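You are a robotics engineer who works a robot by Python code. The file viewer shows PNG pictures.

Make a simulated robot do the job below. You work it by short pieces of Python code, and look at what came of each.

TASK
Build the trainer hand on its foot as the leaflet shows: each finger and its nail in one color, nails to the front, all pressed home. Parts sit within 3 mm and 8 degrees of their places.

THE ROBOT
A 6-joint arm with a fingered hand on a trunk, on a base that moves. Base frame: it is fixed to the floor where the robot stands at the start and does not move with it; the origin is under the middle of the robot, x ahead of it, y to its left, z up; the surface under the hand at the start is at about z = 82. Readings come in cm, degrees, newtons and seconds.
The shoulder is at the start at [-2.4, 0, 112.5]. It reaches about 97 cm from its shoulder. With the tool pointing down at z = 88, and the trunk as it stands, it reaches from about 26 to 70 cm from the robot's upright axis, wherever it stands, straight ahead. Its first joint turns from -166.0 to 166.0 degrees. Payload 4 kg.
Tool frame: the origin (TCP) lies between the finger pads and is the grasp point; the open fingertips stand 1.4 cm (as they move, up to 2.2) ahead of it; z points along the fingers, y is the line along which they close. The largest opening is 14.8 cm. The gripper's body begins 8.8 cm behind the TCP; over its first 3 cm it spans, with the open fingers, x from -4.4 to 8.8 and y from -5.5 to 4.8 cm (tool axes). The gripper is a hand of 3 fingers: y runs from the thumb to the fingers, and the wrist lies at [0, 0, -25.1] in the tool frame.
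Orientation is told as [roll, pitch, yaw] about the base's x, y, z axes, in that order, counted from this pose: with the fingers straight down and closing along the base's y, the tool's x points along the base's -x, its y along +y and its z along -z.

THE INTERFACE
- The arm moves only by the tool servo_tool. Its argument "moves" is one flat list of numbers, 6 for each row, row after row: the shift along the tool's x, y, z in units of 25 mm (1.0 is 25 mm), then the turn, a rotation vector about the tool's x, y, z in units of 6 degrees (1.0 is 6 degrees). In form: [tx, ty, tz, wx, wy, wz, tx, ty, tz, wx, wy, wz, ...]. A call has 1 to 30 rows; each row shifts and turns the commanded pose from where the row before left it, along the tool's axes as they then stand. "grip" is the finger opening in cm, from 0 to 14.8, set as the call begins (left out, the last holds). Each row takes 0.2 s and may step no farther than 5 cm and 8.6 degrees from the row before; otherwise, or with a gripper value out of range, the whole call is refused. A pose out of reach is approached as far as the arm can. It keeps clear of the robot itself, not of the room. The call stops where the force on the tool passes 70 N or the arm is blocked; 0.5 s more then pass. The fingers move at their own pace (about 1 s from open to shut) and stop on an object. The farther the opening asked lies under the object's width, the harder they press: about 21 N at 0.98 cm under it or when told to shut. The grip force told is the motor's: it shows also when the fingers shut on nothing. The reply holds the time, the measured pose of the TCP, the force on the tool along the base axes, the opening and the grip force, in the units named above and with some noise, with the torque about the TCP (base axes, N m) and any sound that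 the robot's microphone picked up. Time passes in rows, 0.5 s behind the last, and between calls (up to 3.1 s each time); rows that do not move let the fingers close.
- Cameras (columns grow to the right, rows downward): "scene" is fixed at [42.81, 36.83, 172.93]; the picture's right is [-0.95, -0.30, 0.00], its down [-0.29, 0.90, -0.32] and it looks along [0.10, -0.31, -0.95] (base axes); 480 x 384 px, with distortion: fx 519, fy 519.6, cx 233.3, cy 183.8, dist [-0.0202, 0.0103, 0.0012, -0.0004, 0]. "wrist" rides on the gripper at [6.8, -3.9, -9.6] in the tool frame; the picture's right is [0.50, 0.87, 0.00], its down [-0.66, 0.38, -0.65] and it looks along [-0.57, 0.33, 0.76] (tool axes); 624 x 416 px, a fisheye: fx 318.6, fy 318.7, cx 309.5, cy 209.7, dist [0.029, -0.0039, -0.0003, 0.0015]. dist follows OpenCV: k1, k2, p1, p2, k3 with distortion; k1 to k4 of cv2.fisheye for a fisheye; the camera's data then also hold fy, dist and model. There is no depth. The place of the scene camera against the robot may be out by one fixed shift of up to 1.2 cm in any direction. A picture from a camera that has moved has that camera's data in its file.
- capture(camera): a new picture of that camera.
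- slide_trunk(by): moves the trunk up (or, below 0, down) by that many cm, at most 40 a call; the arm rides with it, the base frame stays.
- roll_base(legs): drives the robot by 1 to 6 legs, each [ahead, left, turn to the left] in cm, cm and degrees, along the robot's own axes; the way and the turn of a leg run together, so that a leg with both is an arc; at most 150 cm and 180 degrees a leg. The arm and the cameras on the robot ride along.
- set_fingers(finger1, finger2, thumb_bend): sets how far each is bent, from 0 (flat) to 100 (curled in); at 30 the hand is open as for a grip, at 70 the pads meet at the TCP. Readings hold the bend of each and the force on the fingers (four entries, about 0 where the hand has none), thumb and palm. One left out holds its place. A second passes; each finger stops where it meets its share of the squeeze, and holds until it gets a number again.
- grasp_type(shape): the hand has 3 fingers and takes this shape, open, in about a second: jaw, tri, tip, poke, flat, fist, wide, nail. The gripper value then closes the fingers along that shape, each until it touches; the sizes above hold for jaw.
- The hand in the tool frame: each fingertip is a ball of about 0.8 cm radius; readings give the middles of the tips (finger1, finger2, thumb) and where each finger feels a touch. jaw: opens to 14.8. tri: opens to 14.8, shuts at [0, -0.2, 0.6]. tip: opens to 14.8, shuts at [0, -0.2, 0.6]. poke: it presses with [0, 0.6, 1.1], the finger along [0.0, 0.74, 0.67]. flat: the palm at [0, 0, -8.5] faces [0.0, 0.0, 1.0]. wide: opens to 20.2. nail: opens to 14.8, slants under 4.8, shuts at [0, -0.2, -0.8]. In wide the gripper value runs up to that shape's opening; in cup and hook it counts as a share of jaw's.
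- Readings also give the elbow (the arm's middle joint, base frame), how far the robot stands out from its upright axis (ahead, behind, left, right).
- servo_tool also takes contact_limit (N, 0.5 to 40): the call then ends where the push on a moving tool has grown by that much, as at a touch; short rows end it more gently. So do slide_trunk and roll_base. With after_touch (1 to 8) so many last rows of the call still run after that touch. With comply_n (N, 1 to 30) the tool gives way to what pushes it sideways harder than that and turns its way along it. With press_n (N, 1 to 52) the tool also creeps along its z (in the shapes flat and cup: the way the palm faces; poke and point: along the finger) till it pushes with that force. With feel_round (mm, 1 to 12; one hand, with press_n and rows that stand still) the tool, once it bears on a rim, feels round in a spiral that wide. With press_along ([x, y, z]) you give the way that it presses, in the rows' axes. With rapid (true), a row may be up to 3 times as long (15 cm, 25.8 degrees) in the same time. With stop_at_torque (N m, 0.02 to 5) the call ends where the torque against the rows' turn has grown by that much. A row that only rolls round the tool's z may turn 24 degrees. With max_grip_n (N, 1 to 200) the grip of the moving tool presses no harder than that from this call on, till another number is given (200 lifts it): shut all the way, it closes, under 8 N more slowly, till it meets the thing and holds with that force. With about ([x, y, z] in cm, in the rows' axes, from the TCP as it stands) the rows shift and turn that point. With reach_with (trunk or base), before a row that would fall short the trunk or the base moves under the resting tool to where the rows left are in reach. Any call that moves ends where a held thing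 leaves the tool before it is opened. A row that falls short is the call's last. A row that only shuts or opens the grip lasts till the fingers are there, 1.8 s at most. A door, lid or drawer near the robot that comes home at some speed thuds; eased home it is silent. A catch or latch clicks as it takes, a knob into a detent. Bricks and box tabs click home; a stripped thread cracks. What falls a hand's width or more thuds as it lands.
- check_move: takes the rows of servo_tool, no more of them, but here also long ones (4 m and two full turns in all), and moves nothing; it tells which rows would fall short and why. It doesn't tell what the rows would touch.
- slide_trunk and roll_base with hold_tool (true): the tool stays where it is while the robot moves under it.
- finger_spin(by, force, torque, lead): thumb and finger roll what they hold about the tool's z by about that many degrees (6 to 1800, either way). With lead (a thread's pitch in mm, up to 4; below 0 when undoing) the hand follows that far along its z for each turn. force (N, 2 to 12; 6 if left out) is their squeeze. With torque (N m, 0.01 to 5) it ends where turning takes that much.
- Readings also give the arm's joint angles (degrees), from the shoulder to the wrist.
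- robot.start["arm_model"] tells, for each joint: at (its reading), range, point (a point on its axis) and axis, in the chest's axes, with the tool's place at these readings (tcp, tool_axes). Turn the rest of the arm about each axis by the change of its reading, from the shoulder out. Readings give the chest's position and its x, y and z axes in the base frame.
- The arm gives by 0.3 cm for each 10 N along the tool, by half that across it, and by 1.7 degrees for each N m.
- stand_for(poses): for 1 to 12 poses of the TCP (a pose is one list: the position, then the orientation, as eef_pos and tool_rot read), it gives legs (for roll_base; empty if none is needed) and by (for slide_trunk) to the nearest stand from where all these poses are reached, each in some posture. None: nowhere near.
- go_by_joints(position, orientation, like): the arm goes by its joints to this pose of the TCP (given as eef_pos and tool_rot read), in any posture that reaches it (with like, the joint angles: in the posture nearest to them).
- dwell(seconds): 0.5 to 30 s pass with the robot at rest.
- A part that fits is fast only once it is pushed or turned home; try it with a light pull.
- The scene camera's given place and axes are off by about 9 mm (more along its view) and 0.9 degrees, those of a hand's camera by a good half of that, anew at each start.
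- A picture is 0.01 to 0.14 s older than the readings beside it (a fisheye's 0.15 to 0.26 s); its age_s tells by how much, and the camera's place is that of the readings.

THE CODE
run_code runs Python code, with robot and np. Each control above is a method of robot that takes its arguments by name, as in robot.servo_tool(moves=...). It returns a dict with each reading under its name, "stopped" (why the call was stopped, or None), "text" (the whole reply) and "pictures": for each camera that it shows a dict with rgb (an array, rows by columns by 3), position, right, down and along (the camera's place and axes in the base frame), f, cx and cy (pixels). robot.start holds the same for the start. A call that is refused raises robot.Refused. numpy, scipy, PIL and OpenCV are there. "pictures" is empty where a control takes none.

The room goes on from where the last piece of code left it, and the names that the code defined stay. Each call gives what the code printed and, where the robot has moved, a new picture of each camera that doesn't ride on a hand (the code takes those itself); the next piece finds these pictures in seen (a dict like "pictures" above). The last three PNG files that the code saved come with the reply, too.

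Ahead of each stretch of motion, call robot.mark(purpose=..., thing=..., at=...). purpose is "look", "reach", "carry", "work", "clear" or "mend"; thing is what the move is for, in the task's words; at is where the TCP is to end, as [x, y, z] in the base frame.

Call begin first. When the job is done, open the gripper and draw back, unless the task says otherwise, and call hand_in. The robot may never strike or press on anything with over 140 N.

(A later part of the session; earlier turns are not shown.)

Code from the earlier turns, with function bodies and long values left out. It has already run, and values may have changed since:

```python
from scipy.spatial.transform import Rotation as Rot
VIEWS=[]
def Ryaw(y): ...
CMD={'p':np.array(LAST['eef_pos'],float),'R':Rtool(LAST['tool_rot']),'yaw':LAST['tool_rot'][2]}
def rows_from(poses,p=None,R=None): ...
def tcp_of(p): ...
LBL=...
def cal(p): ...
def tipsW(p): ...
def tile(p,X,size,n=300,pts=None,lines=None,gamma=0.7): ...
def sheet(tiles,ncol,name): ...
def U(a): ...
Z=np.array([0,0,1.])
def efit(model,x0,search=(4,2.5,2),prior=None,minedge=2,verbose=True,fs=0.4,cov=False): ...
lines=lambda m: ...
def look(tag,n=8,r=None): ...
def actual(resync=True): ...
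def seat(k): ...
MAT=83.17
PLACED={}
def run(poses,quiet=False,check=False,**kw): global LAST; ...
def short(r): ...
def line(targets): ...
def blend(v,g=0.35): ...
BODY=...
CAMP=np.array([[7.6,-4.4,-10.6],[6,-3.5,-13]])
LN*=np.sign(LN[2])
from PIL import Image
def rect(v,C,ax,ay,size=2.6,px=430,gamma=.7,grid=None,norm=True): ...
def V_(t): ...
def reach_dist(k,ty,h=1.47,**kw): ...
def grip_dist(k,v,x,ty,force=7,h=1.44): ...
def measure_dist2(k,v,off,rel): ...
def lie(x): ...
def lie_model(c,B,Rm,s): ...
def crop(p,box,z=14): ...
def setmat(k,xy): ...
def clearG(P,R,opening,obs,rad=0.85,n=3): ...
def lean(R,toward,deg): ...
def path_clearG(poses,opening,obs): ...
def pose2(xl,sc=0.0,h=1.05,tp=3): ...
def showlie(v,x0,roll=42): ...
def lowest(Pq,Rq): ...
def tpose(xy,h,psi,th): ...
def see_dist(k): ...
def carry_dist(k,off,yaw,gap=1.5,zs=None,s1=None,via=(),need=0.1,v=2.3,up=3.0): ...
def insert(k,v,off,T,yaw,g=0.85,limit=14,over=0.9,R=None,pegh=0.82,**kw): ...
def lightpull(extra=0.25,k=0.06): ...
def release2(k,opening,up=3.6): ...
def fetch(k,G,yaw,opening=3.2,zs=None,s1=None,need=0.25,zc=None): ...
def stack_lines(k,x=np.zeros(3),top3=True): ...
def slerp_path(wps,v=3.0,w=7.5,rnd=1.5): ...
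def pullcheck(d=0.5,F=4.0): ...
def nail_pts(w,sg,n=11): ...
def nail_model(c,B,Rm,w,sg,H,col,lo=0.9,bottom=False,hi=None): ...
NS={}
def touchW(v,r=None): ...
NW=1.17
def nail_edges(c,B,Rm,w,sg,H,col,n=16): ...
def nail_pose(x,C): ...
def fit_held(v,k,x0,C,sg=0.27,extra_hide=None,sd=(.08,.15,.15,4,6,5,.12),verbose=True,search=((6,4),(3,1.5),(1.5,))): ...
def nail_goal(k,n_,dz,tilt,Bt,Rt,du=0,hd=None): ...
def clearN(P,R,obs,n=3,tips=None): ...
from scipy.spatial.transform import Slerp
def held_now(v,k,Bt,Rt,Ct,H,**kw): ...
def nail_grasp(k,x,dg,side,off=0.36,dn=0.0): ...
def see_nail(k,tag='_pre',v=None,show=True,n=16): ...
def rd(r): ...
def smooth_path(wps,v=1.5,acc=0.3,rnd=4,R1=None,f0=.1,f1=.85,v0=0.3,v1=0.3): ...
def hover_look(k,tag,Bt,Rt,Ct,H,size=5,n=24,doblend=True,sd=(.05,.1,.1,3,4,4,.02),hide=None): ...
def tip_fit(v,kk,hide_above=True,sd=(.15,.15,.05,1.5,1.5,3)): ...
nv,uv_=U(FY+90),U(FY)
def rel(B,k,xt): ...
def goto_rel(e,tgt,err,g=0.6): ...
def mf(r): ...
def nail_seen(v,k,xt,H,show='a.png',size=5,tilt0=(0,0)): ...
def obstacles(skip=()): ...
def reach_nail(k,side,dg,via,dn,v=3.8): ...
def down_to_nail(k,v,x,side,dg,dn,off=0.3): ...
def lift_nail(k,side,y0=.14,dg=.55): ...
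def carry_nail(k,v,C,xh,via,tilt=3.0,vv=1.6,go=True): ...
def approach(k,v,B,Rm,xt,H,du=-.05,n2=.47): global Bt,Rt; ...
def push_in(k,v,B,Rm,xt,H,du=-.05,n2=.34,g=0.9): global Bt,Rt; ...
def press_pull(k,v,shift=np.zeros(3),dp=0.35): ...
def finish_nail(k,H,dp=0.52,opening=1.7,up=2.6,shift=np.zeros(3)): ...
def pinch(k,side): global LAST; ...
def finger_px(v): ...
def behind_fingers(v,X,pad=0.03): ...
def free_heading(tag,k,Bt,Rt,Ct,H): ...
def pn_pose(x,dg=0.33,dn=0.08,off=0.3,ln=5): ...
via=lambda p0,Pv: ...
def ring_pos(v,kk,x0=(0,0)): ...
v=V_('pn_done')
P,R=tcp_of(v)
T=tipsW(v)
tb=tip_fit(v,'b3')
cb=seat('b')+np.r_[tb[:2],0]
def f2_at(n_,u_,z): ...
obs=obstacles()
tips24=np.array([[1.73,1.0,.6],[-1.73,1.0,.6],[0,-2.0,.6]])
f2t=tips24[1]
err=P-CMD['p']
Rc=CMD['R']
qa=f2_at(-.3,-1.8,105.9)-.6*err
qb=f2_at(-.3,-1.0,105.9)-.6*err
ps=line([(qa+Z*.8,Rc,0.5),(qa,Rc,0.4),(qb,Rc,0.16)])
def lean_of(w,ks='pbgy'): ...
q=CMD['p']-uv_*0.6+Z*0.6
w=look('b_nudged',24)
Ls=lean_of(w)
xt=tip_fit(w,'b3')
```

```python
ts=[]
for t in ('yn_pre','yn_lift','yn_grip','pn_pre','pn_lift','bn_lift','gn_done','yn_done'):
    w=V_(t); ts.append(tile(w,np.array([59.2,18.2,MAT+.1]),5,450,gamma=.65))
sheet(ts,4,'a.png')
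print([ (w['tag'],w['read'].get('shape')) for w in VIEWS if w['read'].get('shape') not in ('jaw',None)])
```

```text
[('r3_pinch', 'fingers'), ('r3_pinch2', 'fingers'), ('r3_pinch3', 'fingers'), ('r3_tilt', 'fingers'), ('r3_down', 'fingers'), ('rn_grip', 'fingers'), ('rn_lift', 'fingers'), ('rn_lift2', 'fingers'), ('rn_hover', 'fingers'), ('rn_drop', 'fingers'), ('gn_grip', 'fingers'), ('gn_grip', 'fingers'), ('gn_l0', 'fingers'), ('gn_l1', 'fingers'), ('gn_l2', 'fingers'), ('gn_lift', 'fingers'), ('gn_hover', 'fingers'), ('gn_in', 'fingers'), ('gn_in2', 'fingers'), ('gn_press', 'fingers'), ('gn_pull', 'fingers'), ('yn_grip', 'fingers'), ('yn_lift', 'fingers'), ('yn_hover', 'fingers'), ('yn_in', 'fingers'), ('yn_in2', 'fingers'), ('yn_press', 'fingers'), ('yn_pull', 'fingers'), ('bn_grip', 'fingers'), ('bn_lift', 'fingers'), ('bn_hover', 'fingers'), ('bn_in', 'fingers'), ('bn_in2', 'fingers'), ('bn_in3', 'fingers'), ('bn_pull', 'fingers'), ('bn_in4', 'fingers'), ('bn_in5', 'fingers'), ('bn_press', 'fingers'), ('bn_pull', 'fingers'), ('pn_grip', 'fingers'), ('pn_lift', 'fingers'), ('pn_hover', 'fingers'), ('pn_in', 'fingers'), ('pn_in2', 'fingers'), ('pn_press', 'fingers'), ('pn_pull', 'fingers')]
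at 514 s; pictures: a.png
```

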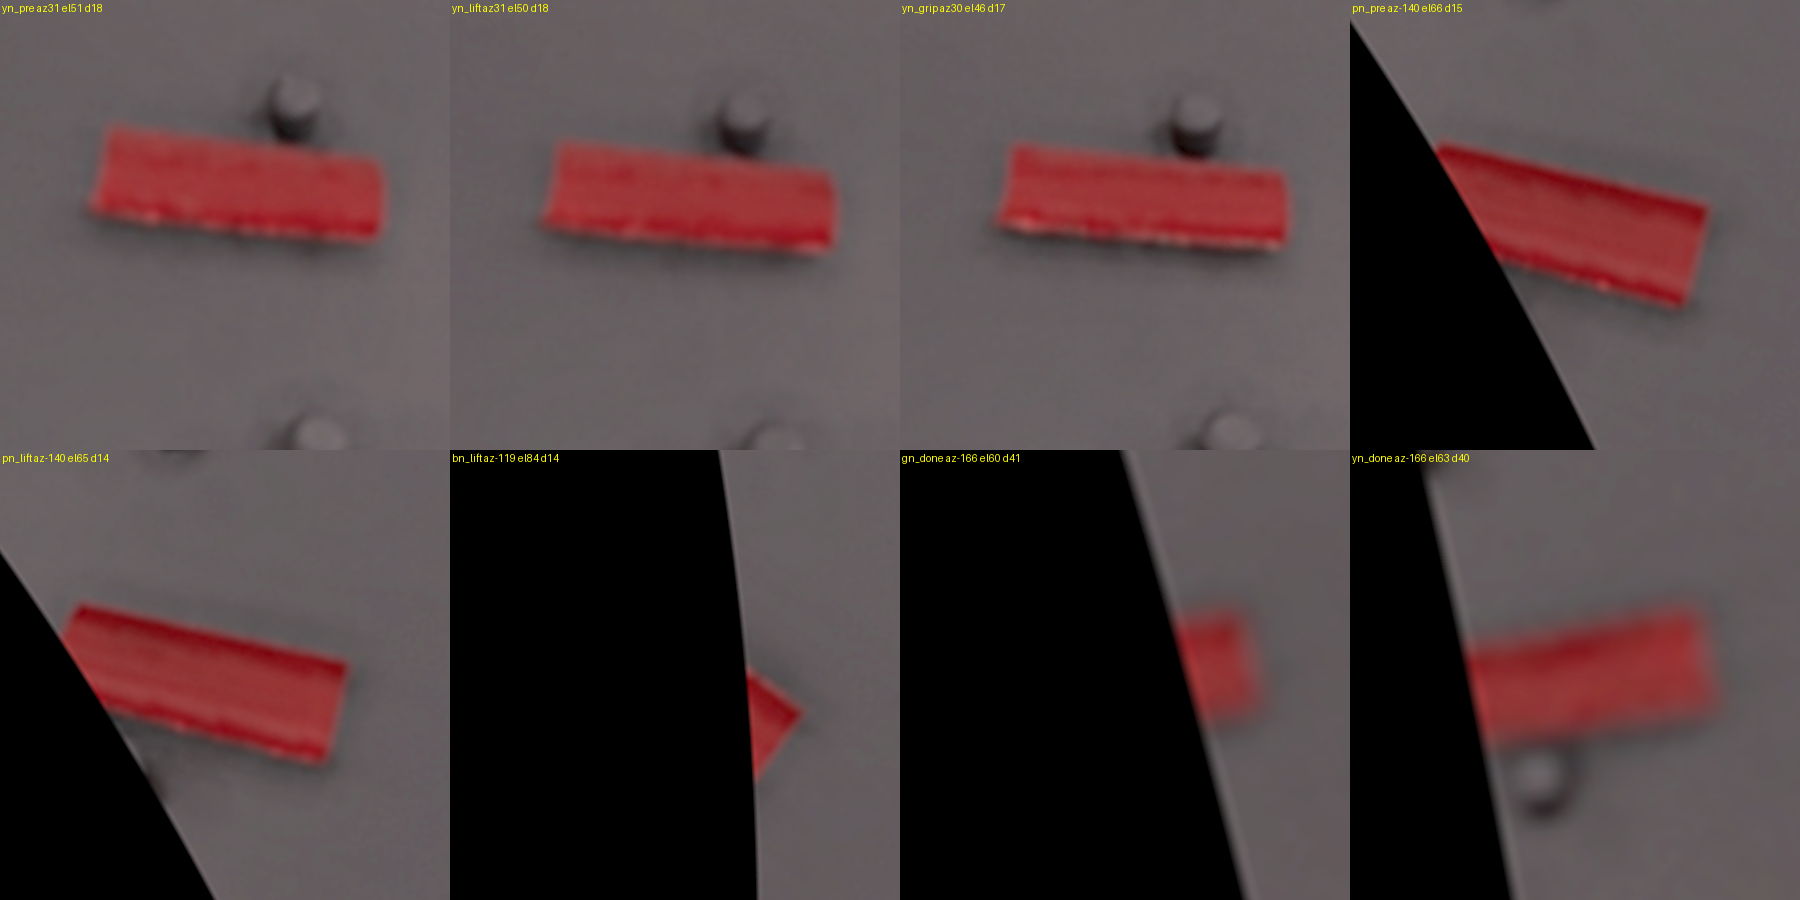

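```python
def lying(x):
    """x: centre x,y, heading of top->bottom, height of the belly, roll. Returns B (lower end) and Rm of the nail frame"""
    a=U(x[2]); ex=-Z; ez=-a; ey=np.cross(ez,ex); Rm=np.c_[ex,ey,ez]@Rot.from_euler('z',x[4],degrees=True).as_matrix()
    return np.r_[x[:2],x[3]+.14]+a*1.6,Rm
def lie_edges(c,B,Rm,H=3.2):
    Tf=lambda L:np.asarray(L,float)@Rm.T+B; mid=Tf([-.05,0,H/2]); S=nail_pts(NW*.9,.2*.81,9)+[.08,0,0]
    return [(c,Tf(np.linspace([-.12,s*NW/2,.25],[-.12,s*NW/2,H-.1],20)),mid,'r',1.0) for s in (-1,1)]+[(c,Tf(S+Z*H),mid,'r',1.5),(c,Tf(S+Z*.03),mid,'r',1.5)]
def fit_lying(vs,x0,sd=(.5,.5,5,.15,4)):
    x0=np.array(x0,float); x=x0.copy(); cs=[cal(w) for w in vs]
    for sr in ((10,6),(3,1.5)):
        W=[[it[4]*(~behind_fingers(w,it[1],.1)) for it in lie_edges(c,*lying(x))] for w,c in zip(vs,cs)]
        M=lambda x:[it[:4]+(q,) for c,Wc in zip(cs,W) for it,q in zip(lie_edges(c,*lying(x)),Wc)]
        x=efit(M,x,search=sr,prior=lambda x:(x-x0)/np.array(sd)*.6,minedge=1.5,verbose=False)
    return x
vs=[V_(t) for t in ('yn_pre','yn_lift','pn_pre','pn_lift')]
xl=fit_lying(vs,[59.2,18.2,114,MAT,0]); print(xl)
sheet([tile(w,np.r_[xl[:2],MAT],5,450,gamma=.65,lines=lines(lie_edges(cal(w),*lying(xl)))) for w in vs],4,'a.png')
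obs=obstacles()
for yaw in (63,123,-147):
    for k in ('rn','yn'): print(yaw,k,clearG(np.r_[NS[k][:2],86.3],Ryaw(yaw),1.2,{},n=1))
print(LN,LBL)
for yaw in (24,34):
  for ln in (0,40):
    Rg=lean(Ryaw(yaw),114,ln); ps=slerp_path([(np.array([45,12,110.]),Ryaw(-30)),(np.array([59.6,17,86.]),Rg)],v=30,w=40)
    print(yaw,ln,robot.check_move(moves=rows_from([(np.array([45,12,110.]),Ryaw(-30)),(np.array([59.6,17,86.]),Rg)]))['text'][:160])
```

```text
[ 58.97  18.3  114.88  83.41   5.85]
63 rn [('mat', 1.73)]
63 yn [('mat', 1.73)]
123 rn [('mat', 1.73)]
123 yn [('mat', 1.73)]
-147 rn [('mat', 1.73)]
-147 yn [('mat', 1.73)]
[-0.46  0.74  0.49] [78.   14.72 82.26]
24 0 every row is in reach
fingertips at the last pose, as now bent (base frame): [[57.6, 17.2, 85.4], [60.7, 18.5, 85.4], [60.4, 15.1, 85.4]]
24 40 every row is in reach
fingertips at the last pose, as now bent (base frame): [[57.9, 16.6, 84.9], [61.0, 18.0, 84.9], [60.4, 15.2, 86.8]]
34 0 every row is in reach
fingertips at the last pose, as now bent (base frame): [[57.6, 16.8, 85.4], [60.4, 18.7, 85.4], [60.7, 15.3, 85.4]]
34 40 every row is in reach
fingertips at the last pose, as now bent (base frame): [[57.8, 16.3, 85.1], [60.7, 18.1, 84.7], [60.7, 15.4, 86.8]]
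at 514 s; pictures: scene, a.png
```

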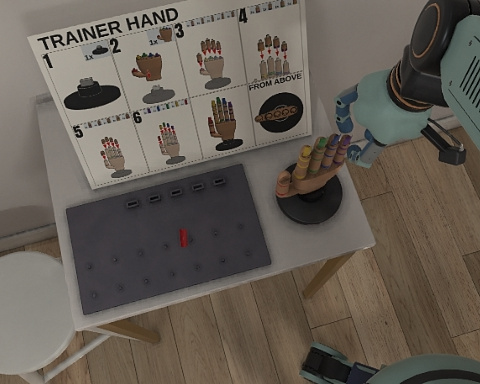

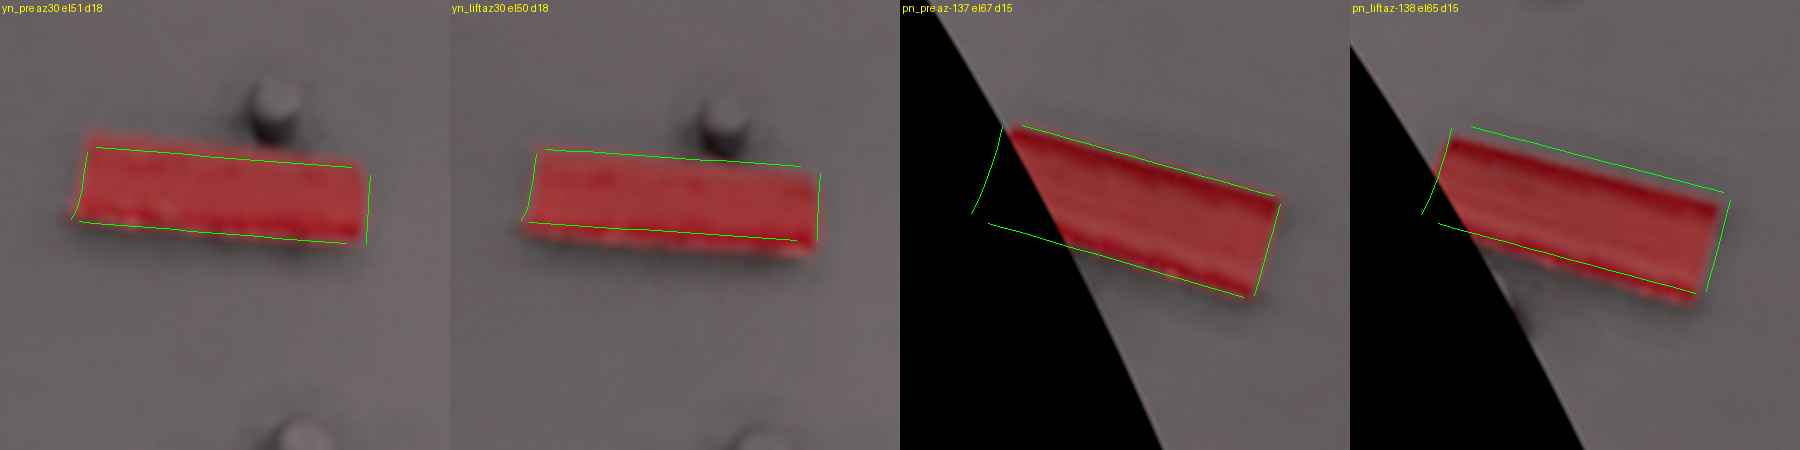

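```python
for yaw in (-267,):
    Q=np.concatenate([BODY,CAMP])@Ryaw(yaw).T+np.r_[NS['rn'][:2],86.3]; print('leaflet, camera toward it',((Q-LBL)@LN-np.r_[np.zeros(len(BODY)),2.2,1.5]).min())
al=U(xl[2]); top_end=np.r_[xl[:2],MAT]-al*1.6; ax0=top_end-al*0.05; psi=xl[2]-210
Hv=np.r_[ax0[:2],90.5]; p0=CMD['p']; Rs=Slerp([0,1],Rot.from_matrix([CMD['R'],Ryaw(psi)]))
wps=[(p0+[-.3,.2,3.6],CMD['R']),(p0+[5,9,4.2],Rs(.35).as_matrix()),(Hv+[-3,0,11],Rs(.85).as_matrix()),(Hv,Ryaw(psi))]
poses=slerp_path(wps,v=3.8,rnd=3); obs=obstacles(); c=[clearG(q,Q,2.4,obs,n=1)[0] for q,Q in poses]; print(len(poses),c[:6],min(c,key=lambda t:t[1]),clearG(Hv,Ryaw(psi),14.8,obs))
if min(t[1] for t in c)>0.5:
    robot.mark(purpose='mend',thing='red nail',at=np.r_[ax0[:2],84].tolist())
    r=run(poses,check=True)
    LAST=r=robot.grasp_type(shape='nail'); print(r['text'])
    v=look('rn_open',20); Image.fromarray(v['rgb']).resize((1248,832),Image.BICUBIC).save('b.png')
    xl2=fit_lying([v],xl,sd=(.5,.5,5,.01,3)); print(xl2)
    sheet([tile(v,np.r_[xl[:2],MAT],5,700,gamma=.65),tile(v,np.r_[xl[:2],MAT],5,700,gamma=.65,lines=lines(lie_edges(cal(v),*lying(xl2))))],2,'a.png')
```

```text
leaflet, camera toward it 1.5856777862759968
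15 [('Nb0', 0.47), ('Nb0', 1.31), ('Ng0', 1.14), ('Ng2', 2.5), ('Ny2', 3.85), ('Ny2', 4.98)] ('Nb0', 0.47) [('pnh', 5.26), ('R2', 5.48), ('rnh', 5.76)]
at 514 s; pictures: none, as the robot has not moved
```

```python
wps[0]=(p0-uv_*0.7+Z*3.6,CMD['R'])
poses=slerp_path(wps,v=3.8,rnd=3); c=[clearG(q,Q,2.4,obs,n=1)[0] for q,Q in poses]; print(len(poses),c[:6])
if min(t[1] for t in c)>0.5:
    robot.mark(purpose='mend',thing='red nail',at=np.r_[ax0[:2],84].tolist())
    r=run(poses,check=True)
    LAST=r=robot.grasp_type(shape='nail'); print(r['text'])
    v=look('rn_open',20); Image.fromarray(v['rgb']).resize((1248,832),Image.BICUBIC).save('b.png')
    xl2=fit_lying([v],xl,sd=(.5,.5,5,.01,3)); print(xl2)
    sheet([tile(v,np.r_[xl[:2],MAT],5,700,gamma=.65),tile(v,np.r_[xl[:2],MAT],5,700,gamma=.65,lines=lines(lie_edges(cal(v),*lying(xl2))))],2,'a.png')
```

```text
15 [('Nb0', 0.69), ('Nb0', 1.6), ('Ng0', 1.17), ('Ng2', 2.2), ('Ny2', 3.72), ('Ny2', 4.9)]
t 516.9 [59.63, 16.87, 90.53] [-0.3, -0.2, -95.0] F [0.4, 0.0, 0.2] open 2.27 ff [0.1, 0.0, 0.0]  | 
clock: 517.8
eef_pos: [59.61, 16.85, 90.52]
tool_rot: [-0.3, -0.2, -95.0]
contact_force: [-0.6, 0.7, 0.8]
ft_torque: [-0.01, 0.0, 0.01]
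opening: 13.76
grasp_force: 0.0
shape: nail
bend: [31.0, 31.0, 32.0]
finger forces: [0.0, 0.0, 0.0, 0.0, 0.1, 0.1]
fingertips: [[6.92, 4.01, 0.64], [-6.92, 3.97, 0.58], [0.04, -8.0, 0.69]]
joint angles: [23.2, 29.6, 0.0, 104.9, 4.3, 38.6, -25.5]
elbow: [38.58, 29.27, 140.17]
trunk travel left (down, up): [-27.5, 4.2]
robot x, y, heading: [17.76, 39.42, -4.1]
stands out: [49.4, 27.8, 34.3, 27.7]
chest position: [12.14, 39.78, 112.92]
chest axes: [[0.9886, -0.0717, -0.1322], [0.0723, 0.9974, 0.0], [0.1319, -0.0096, 0.9912]]
stops so far: 1
[ 58.93  18.39 113.75  83.41   4.5 ]
at 518 s; pictures: scene, b.png, a.png
```

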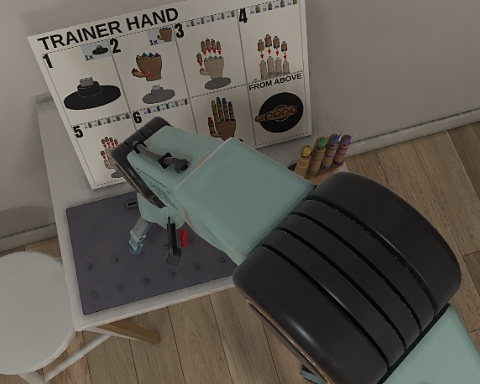

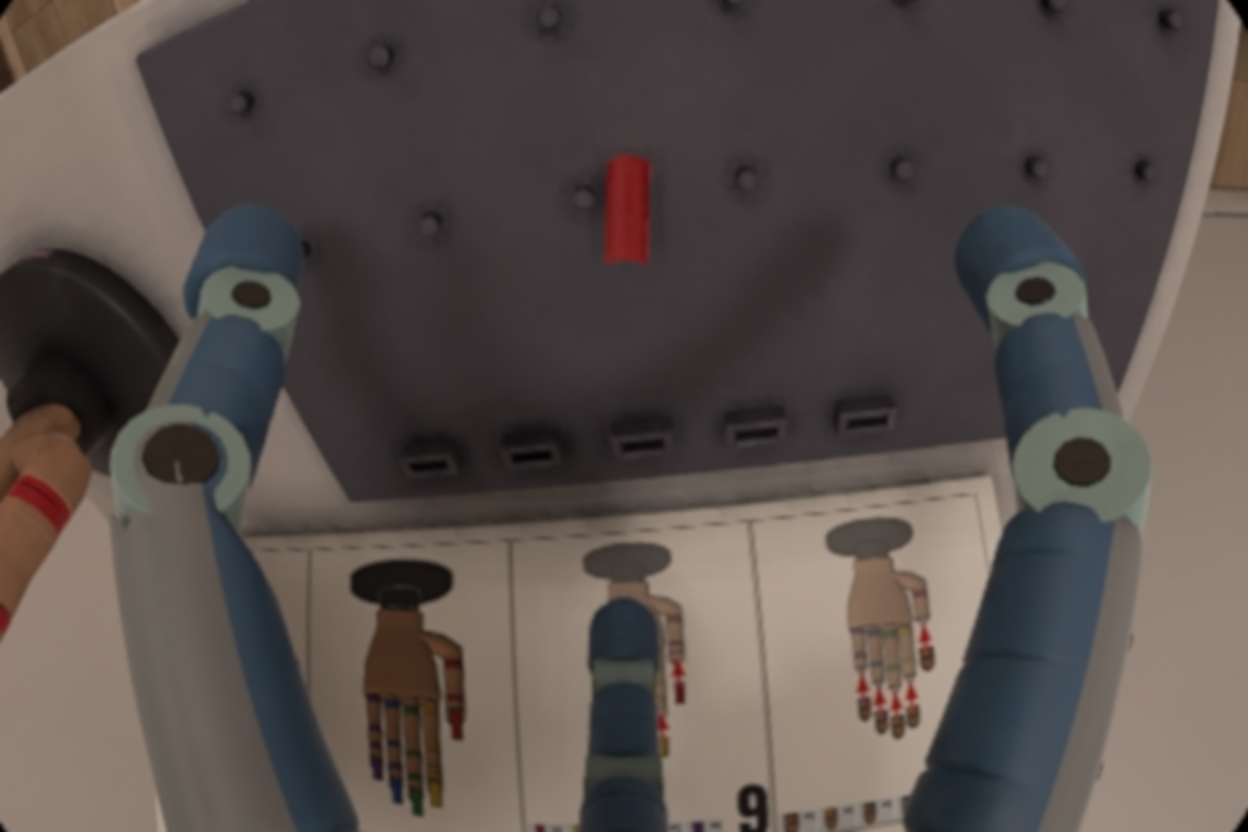

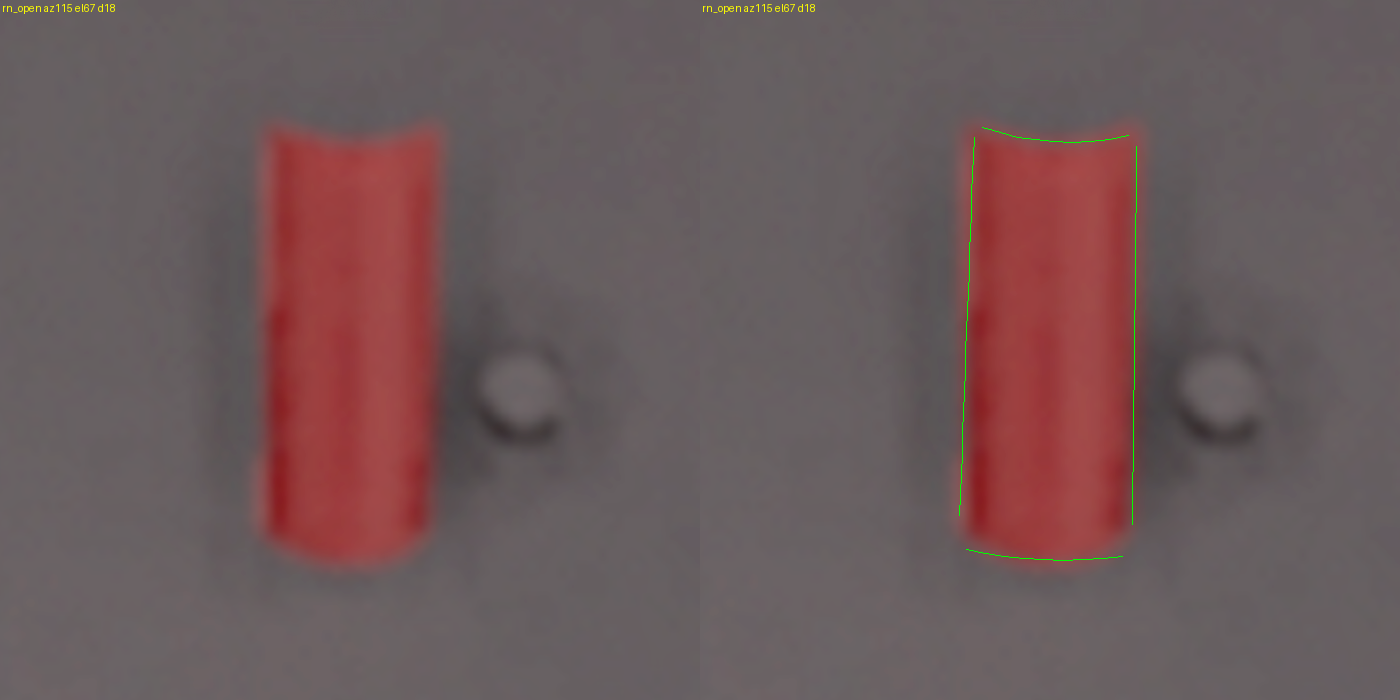

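```python
blend(v); q=np.r_[ax0[:2],86.6]; Rp=Ryaw(psi)
r=run([(CMD['p'],Rp)]+line([(q,Rp,0.8)])+[(q,Rp)]*2,grip=2.4,max_grip_n=5); print(r['text'])
v=look('rn_nailshape',24); Image.fromarray(v['rgb']).resize((1248,832),Image.BICUBIC).save('b.png'); P,R=tcp_of(v)
sheet([tile(v,P-Z*1.2,9,1000,gamma=.6)],1,'a.png')
```

```text
pose err [-0.01  0.01  0.03] [ 0.2  -0.18 -0.08]
t 520.1 [59.62, 16.78, 86.54] [0.1, 0.1, -95.0] F [0.3, 0.3, -0.3] open 3.84 ff [0.0, 0.0, 0.1]  | mean force: [-0.13, -0.47, -0.1]
clock: 520.1
eef_pos: [59.62, 16.78, 86.54]
tool_rot: [0.1, 0.1, -95.0]
contact_force: [0.3, 0.3, -0.3]
mean force: [-0.13, -0.47, -0.1]
ft_torque: [-0.05, 0.02, 0.01]
opening: 3.84
grasp_force: 0.1
shape: nail
bend: [68.0, 68.0, 52.0]
finger forces: [0.0, 0.0, 0.0, 0.1, 0.1, 0.0]
fingertips: [[1.79, 0.96, -0.85], [-1.79, 1.1, -0.75], [-0.04, -2.64, -0.79]]
joint angles: [23.2, 34.2, 0.0, 105.2, 5.5, 33.6, -26.7]
elbow: [40.3, 28.24, 138.13]
joints allow a turn about the tool's z of: [200.0, -140.0]
trunk travel left (down, up): [-27.5, 4.2]
robot x, y, heading: [17.76, 39.42, -4.1]
stands out: [49.4, 27.8, 34.3, 26.4]
chest position: [12.14, 39.78, 112.92]
chest axes: [[0.9886, -0.0717, -0.1322], [0.0723, 0.9974, 0.0], [0.1319, -0.0096, 0.9912]]
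stops so far: 1
at 520 s; pictures: scene, b.png, a.png
```

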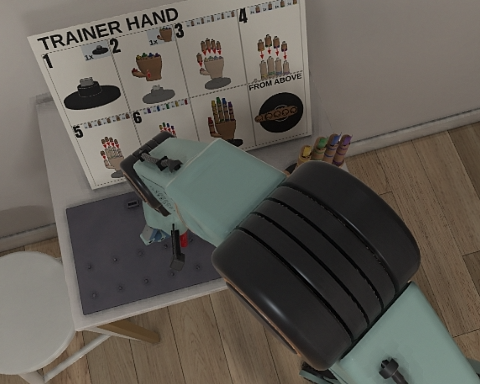

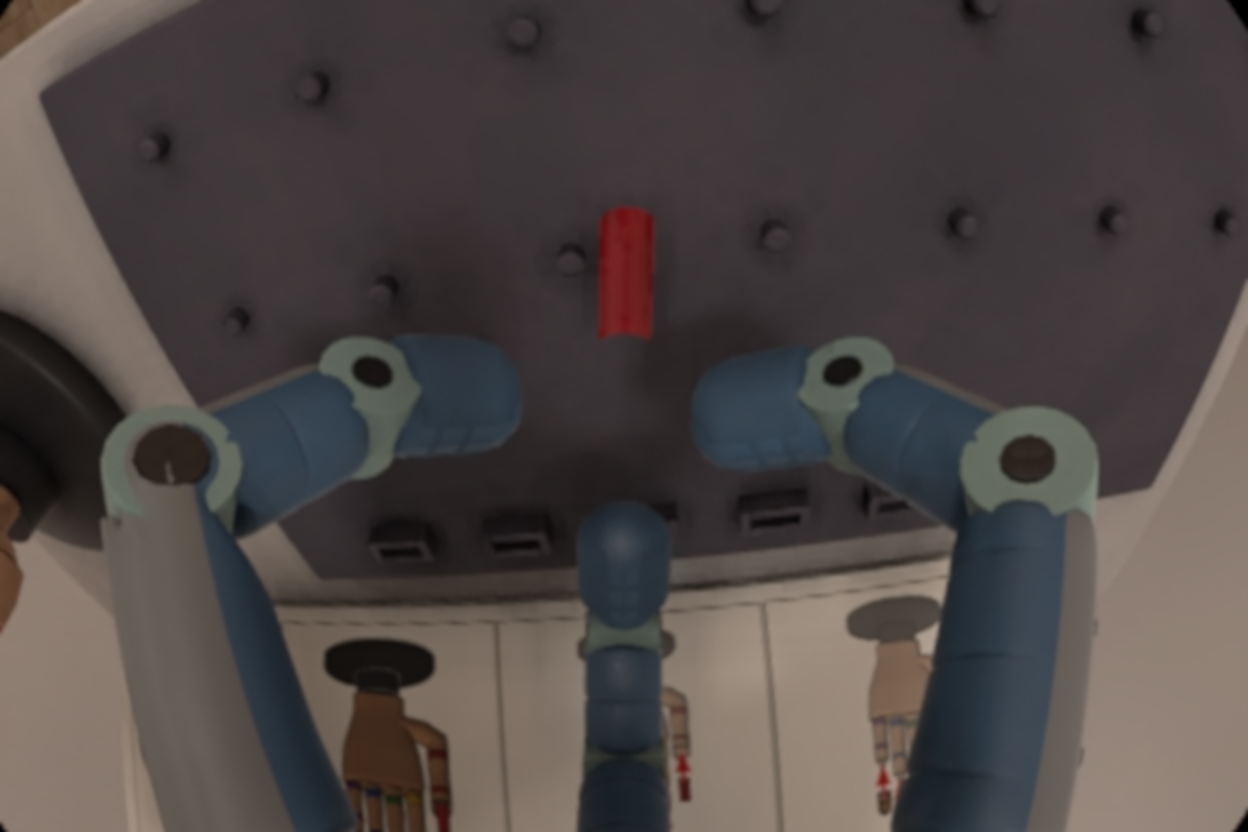

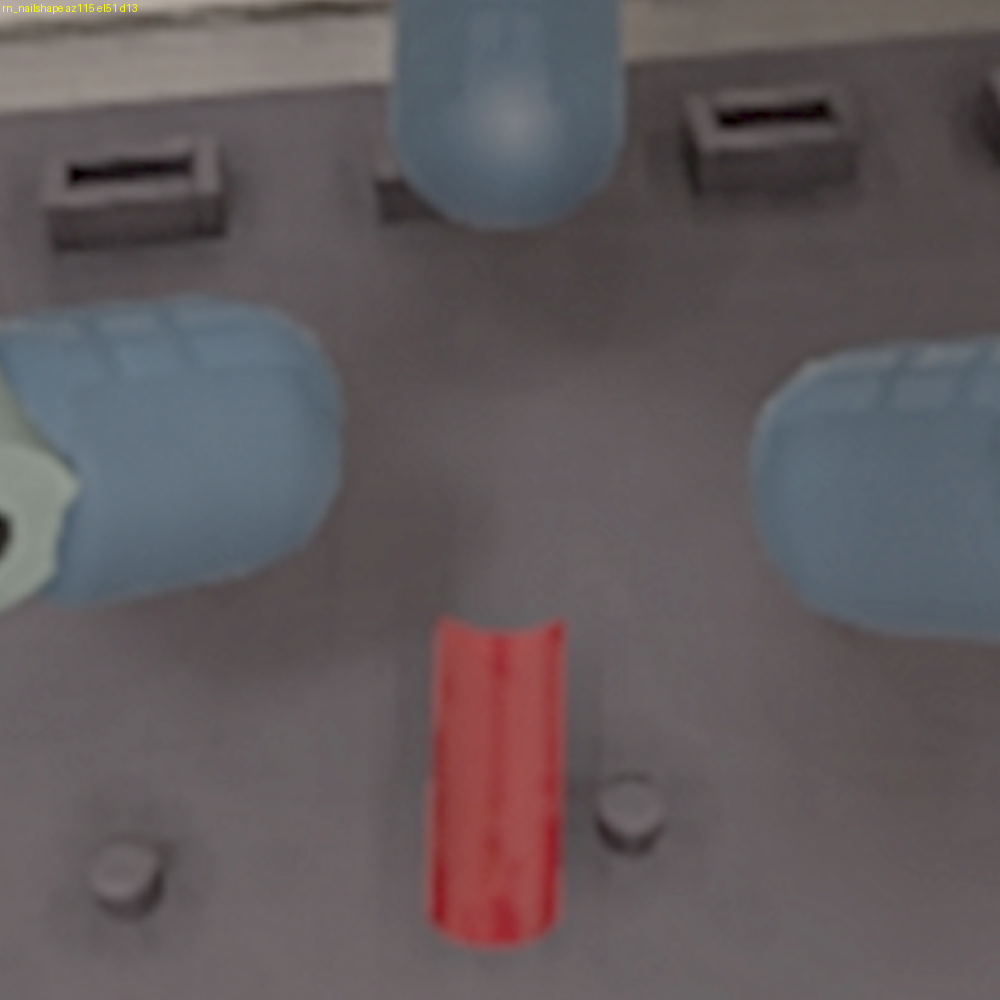

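```python
blend(v); q=np.r_[ax0[:2],84.7]
r=run(line([(q,Rp,0.5)])+[(q,Rp)]*3,contact_limit=3); print(r['fingertips'],r['bend'],r['opening'])
v=look('rn_nailshape2',24); P,R=tcp_of(v)
xl=fit_lying([v,V_('rn_nailshape'),V_('rn_open')],xl2,sd=(.5,.5,5,.3,3)); print(xl)
xl3=fit_lying([v],np.r_[xl[:3],MAT,0],sd=(.5,.5,5,.005,2)); print(xl3)
al=U(xl3[2]); wl=U(xl3[2]-90); te=np.r_[xl3[:2],MAT]-al*1.6; T=tipsW(v); print('tips (along from top end, across, z)',np.c_[(T-te)@al,(T-te)@wl,T[:,2]-MAT])
sheet([tile(v,P-Z*1.0,7,800,gamma=.6),tile(v,P-Z*1.0,7,800,gamma=.6,lines=lines(lie_edges(cal(v),*lying(xl3))))],2,'a.png')
```

```text
pose err [ 0.05 -0.1  -0.08] [-0.23  0.03 -0.1 ]
t 521.8 [59.57, 16.91, 84.72] [0.1, 0.1, -95.0] F [-0.8, 1.0, -0.2] open 2.31 ff [0.1, 0.0, 0.0]  | mean force: [0.42, -0.01, -0.09]
[[1.68, 1.0, -0.81], [-1.71, 0.98, -0.77], [0.0, -1.98, -0.79]] [69.0, 69.0, 57.0] 2.31
[ 58.92  18.41 113.87  83.5    3.26]
[ 58.97  18.2  114.92  83.17   0.25]
tips (along from top end, across, z) [[ 1.1   1.72  2.37]
 [-1.83  0.01  2.33]
 [ 1.13 -1.7   2.34]]
at 522 s; pictures: scene, a.png
```

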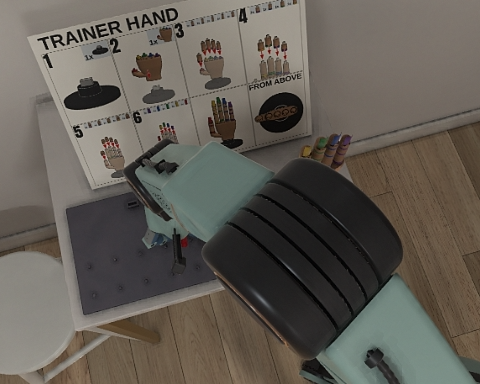

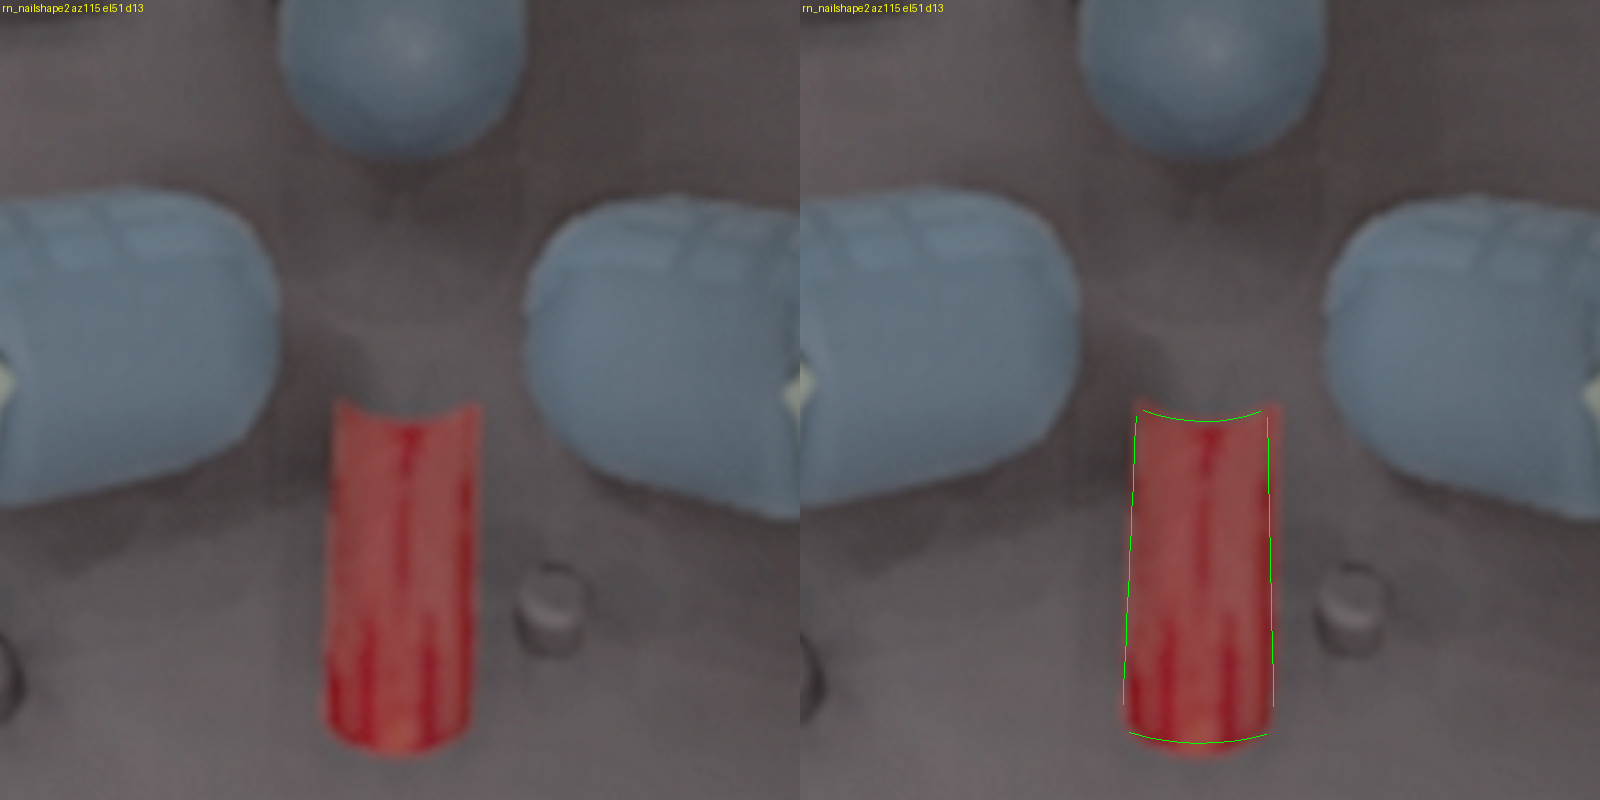

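```python
blend(v); err=P-CMD['p']
q=np.r_[(P-al*0.2-0.6*err)[:2],83.9]
robot.mark(purpose='mend',thing='red nail',at=np.r_[q[:2],83.2].tolist())
r=run(line([(q,Rp,0.4),(q-Z*1.2,Rp,0.15)]),contact_limit=2.5); print(r['text'])
v=look('rn_onmat',24); P,R=tcp_of(v); print(P,CMD['p'])
xl3=fit_lying([v],np.r_[xl3[:3],MAT,0],sd=(.5,.5,5,.005,2)); te=np.r_[xl3[:2],MAT]-al*1.6; T=tipsW(v); print(xl3,'tips (along from top end, across, z)',np.c_[(T-te)@al,(T-te)@wl,T[:,2]-MAT])
sheet([tile(v,P,6,900,gamma=.6)],1,'a.png')
```

```text
pose err [-0.06  0.08  0.03] [-0.22  0.03 -0.05]
t 524.8 [59.63, 16.66, 82.75] [0.1, 0.1, -95.0] F [0.0, -0.6, 0.5] open 2.4 ff [0.0, 0.0, 0.2] STOP stopped in row 11: the force on the tool changed by as much  | 
clock: 524.8
eef_pos: [59.63, 16.66, 82.75]
tool_rot: [0.1, 0.1, -95.0]
contact_force: [0.0, -0.6, 0.5]
ft_torque: [-0.03, -0.01, 0.0]
opening: 2.4
grasp_force: 0.1
shape: nail
bend: [69.0, 69.0, 57.0]
finger forces: [0.0, 0.0, 0.0, 0.1, 0.2, 0.0]
fingertips: [[1.68, 1.0, -0.81], [-1.71, 0.98, -0.77], [0.0, -1.98, -0.79]]
joint angles: [23.1, 38.7, 0.0, 104.6, 6.1, 29.6, -27.3]
elbow: [41.71, 27.31, 136.22]
joints allow a turn about the tool's z of: [200.0, -140.0]
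trunk travel left (down, up): [-27.5, 4.2]
robot x, y, heading: [17.76, 39.42, -4.1]
stands out: [49.3, 27.8, 34.3, 26.4]
chest position: [12.14, 39.78, 112.92]
chest axes: [[0.9886, -0.0717, -0.1322], [0.0723, 0.9974, 0.0], [0.1319, -0.0096, 0.9912]]
stops so far: 1
stopped in row 11: the force on the tool changed by as much as was asked; the commanded pose now lies on the row's line, as far along as the tool got
[59.68 16.63 82.78] [59.71 16.67 82.78]
[ 58.98  18.21 112.96  83.17  -0.04] tips (along from top end, across, z) [[ 0.83  1.67  0.42]
 [-2.1  -0.04  0.38]
 [ 0.86 -1.75  0.39]]
at 525 s; pictures: scene, a.png
```

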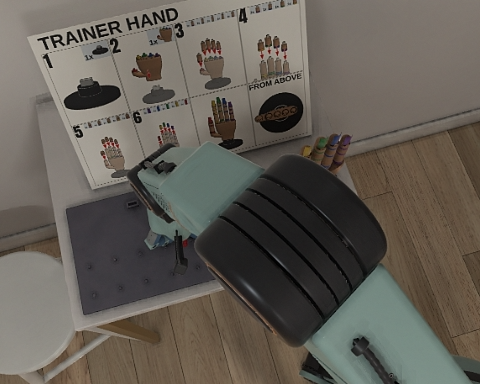

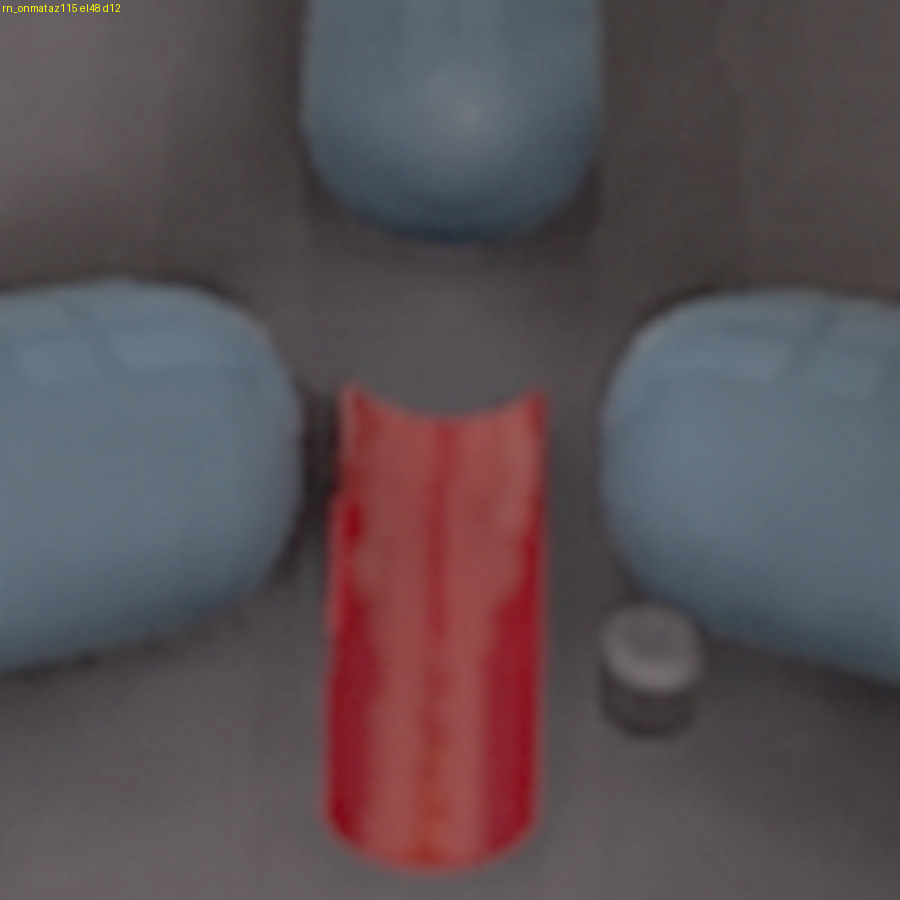

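```python
LAST=r=robot.servo_tool(moves=[0]*6*2,press_n=3); short(r)
LAST=r=robot.servo_tool(moves=[0]*6*5,press_n=3,grip=0,max_grip_n=5); short(r); rd(r)
v=look('rn_scoop',24); P,R=actual(); print(P)
sheet([tile(v,P,6,900,gamma=.6)],1,'a.png')
```

```text
t 525.5 [59.62, 16.66, 82.71] [0.1, 0.1, -95.0] F [-1.0, -0.2, 2.8] open 2.42 ff [0.7, 0.5, 1.4]  | mean force: [0.26, -0.01, 1.59] | touch: [[1.66, 0.9, -0.14], [-1.59, 0.73, -0.04], [0.01, -1.99, -0.22]]
t 527.0 [59.53, 16.7, 82.68] [0.1, 0.1, -95.0] F [0.4, -0.1, 1.8] open 0.98 ff [4.0, 1.0, 4.5]  | mean force: [0.11, -0.11, 2.61] | touch: [[0.78, 0.18, -0.37], [0.32, 0.37, -0.33], [0.32, -0.84, -0.38]]
t 527.0 bend [73.0, 76.0, 60.0] ff [4.0, 1.0, 4.5] tips [[1.09, 0.69, -1.0], [-0.39, 0.21, -1.03], [0.05, -1.26, -1.02]] touch [[0.78, 0.18, -0.37], [0.32, 0.37, -0.33], [0.32, -0.84, -0.38]] [0.11, -0.11, 2.61] None
[59.59 16.67 82.68]
at 527 s; pictures: scene, a.png
```

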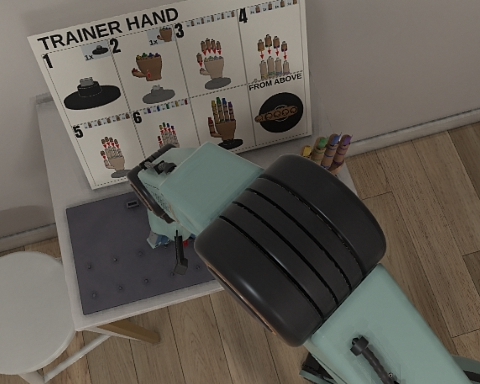

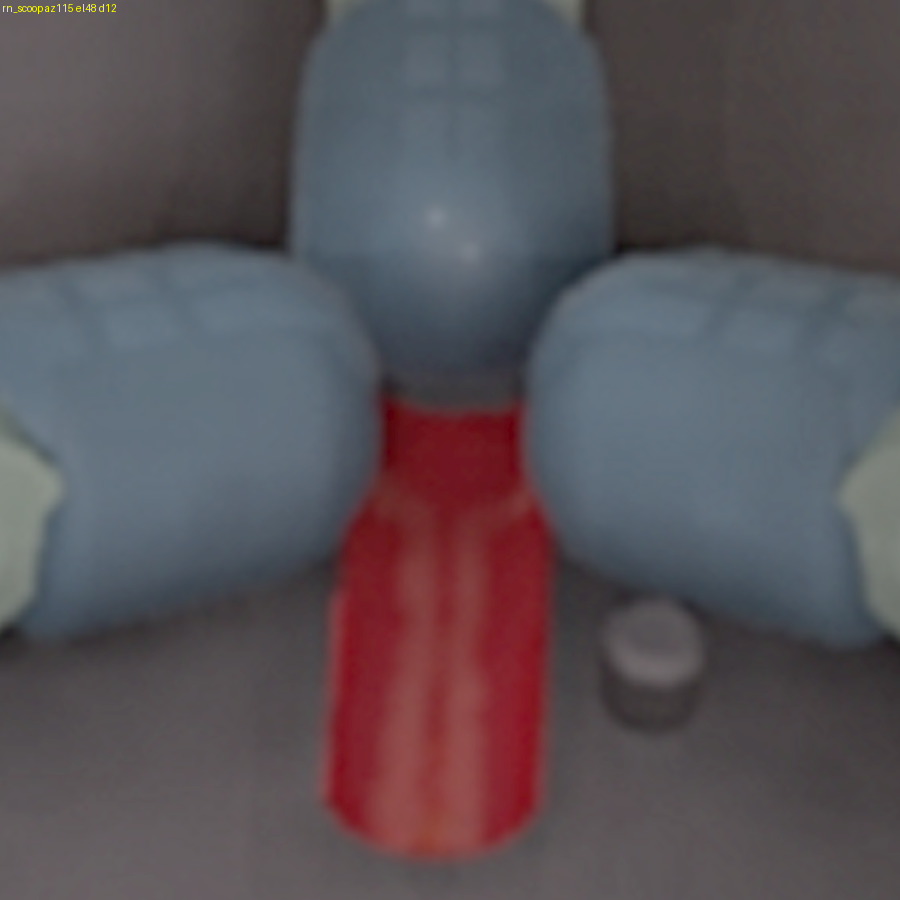

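```python
q=CMD['p']+Z*1.1
r=run(line([(q,CMD['R'],0.3)])+[(q,CMD['R'])]*2); rd(r)
v=look('rn_up',24); P,R=tcp_of(v); print(P)
sheet([tile(v,P,6,900,gamma=.6)],1,'a.png')
```

```text
t 528.6 [59.57, 16.64, 83.52] [0.1, 0.1, -95.0] F [-0.2, -0.7, 0.8] open 0.58 ff [4.5, 0.0, 4.9]  | mean force: [-0.16, -0.18, 0.33] | touch: [[0.8, 0.11, -0.31], -, [0.36, -0.75, -0.22]]
t 528.6 bend [73.0, 77.0, 61.0] ff [4.5, 0.0, 4.9] tips [[1.03, 0.66, -0.84], [-0.25, 0.24, -1.04], [-0.06, -1.28, -0.79]] touch [[0.8, 0.11, -0.31], -, [0.36, -0.75, -0.22]] [-0.16, -0.18, 0.33] None
[59.54 16.61 83.59]
at 529 s; pictures: scene, a.png
```

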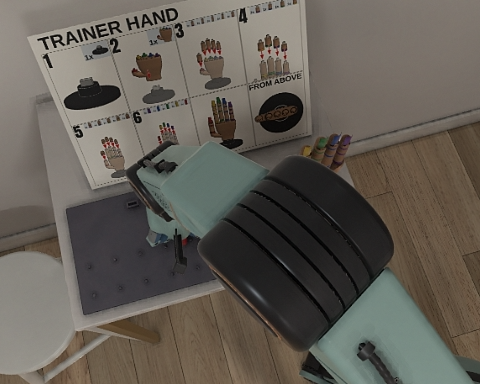

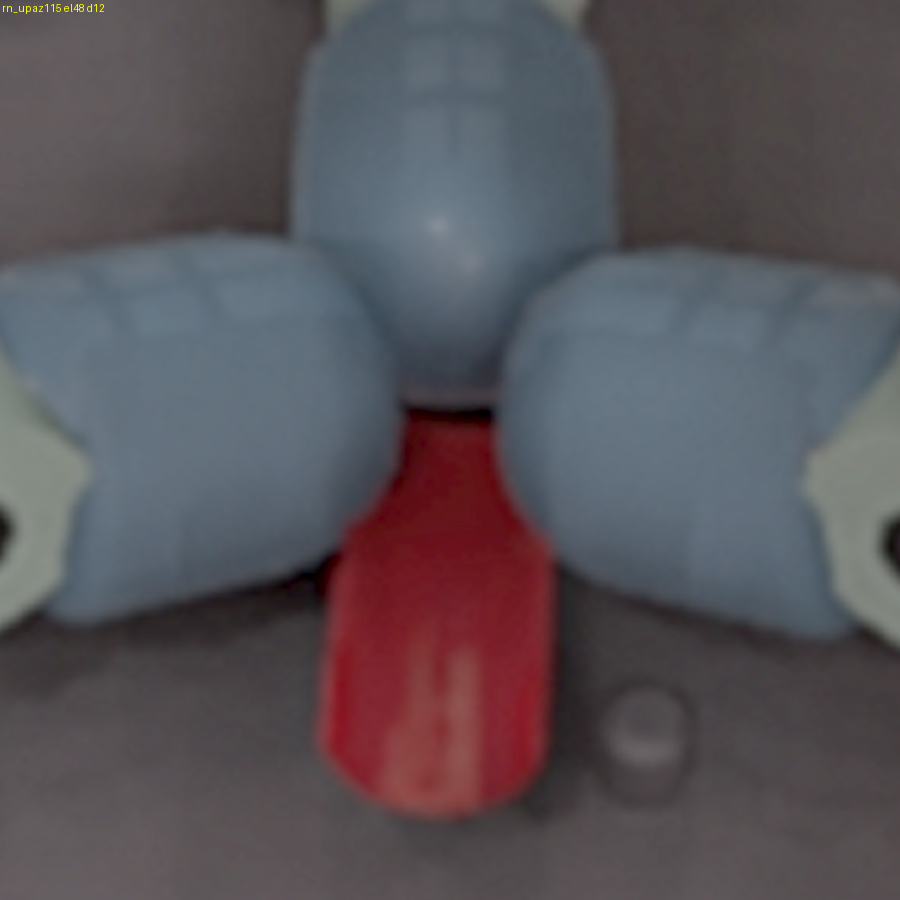

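```python
LAST=r=robot.servo_tool(moves=[0]*6,max_grip_n=4); rd(r)
LAST=r=robot.set_fingers(finger2=64); rd(r); print(r['shape'])
v2=look('rn_up2',24); P,R=tcp_of(v2); print(P)
sheet([tile(v,P,6,750,gamma=.6),tile(v2,P,6,750,gamma=.6)],2,'a.png')
```

```text
t 529.0 bend [73.0, 77.0, 61.0] ff [4.6, 0.0, 5.3] tips [[1.03, 0.66, -0.84], [-0.31, 0.12, -0.96], [-0.06, -1.28, -0.79]] touch [[0.82, 0.05, -0.31], -, [0.37, -0.76, -0.2]] [-0.16, -0.63, -0.15] None
t 529.9 bend [73.0, 75.0, 61.0] ff [4.1, 0.1, 4.3] tips [[1.03, 0.66, -0.84], [-0.57, 0.26, -0.76], [-0.06, -1.28, -0.79]] touch [[0.77, 0.13, -0.13], -, [0.42, -0.85, -0.16]] [-0.2, 0.03, 0.18] None
fingers
[59.54 16.61 83.59]
at 530 s; pictures: scene, a.png
```

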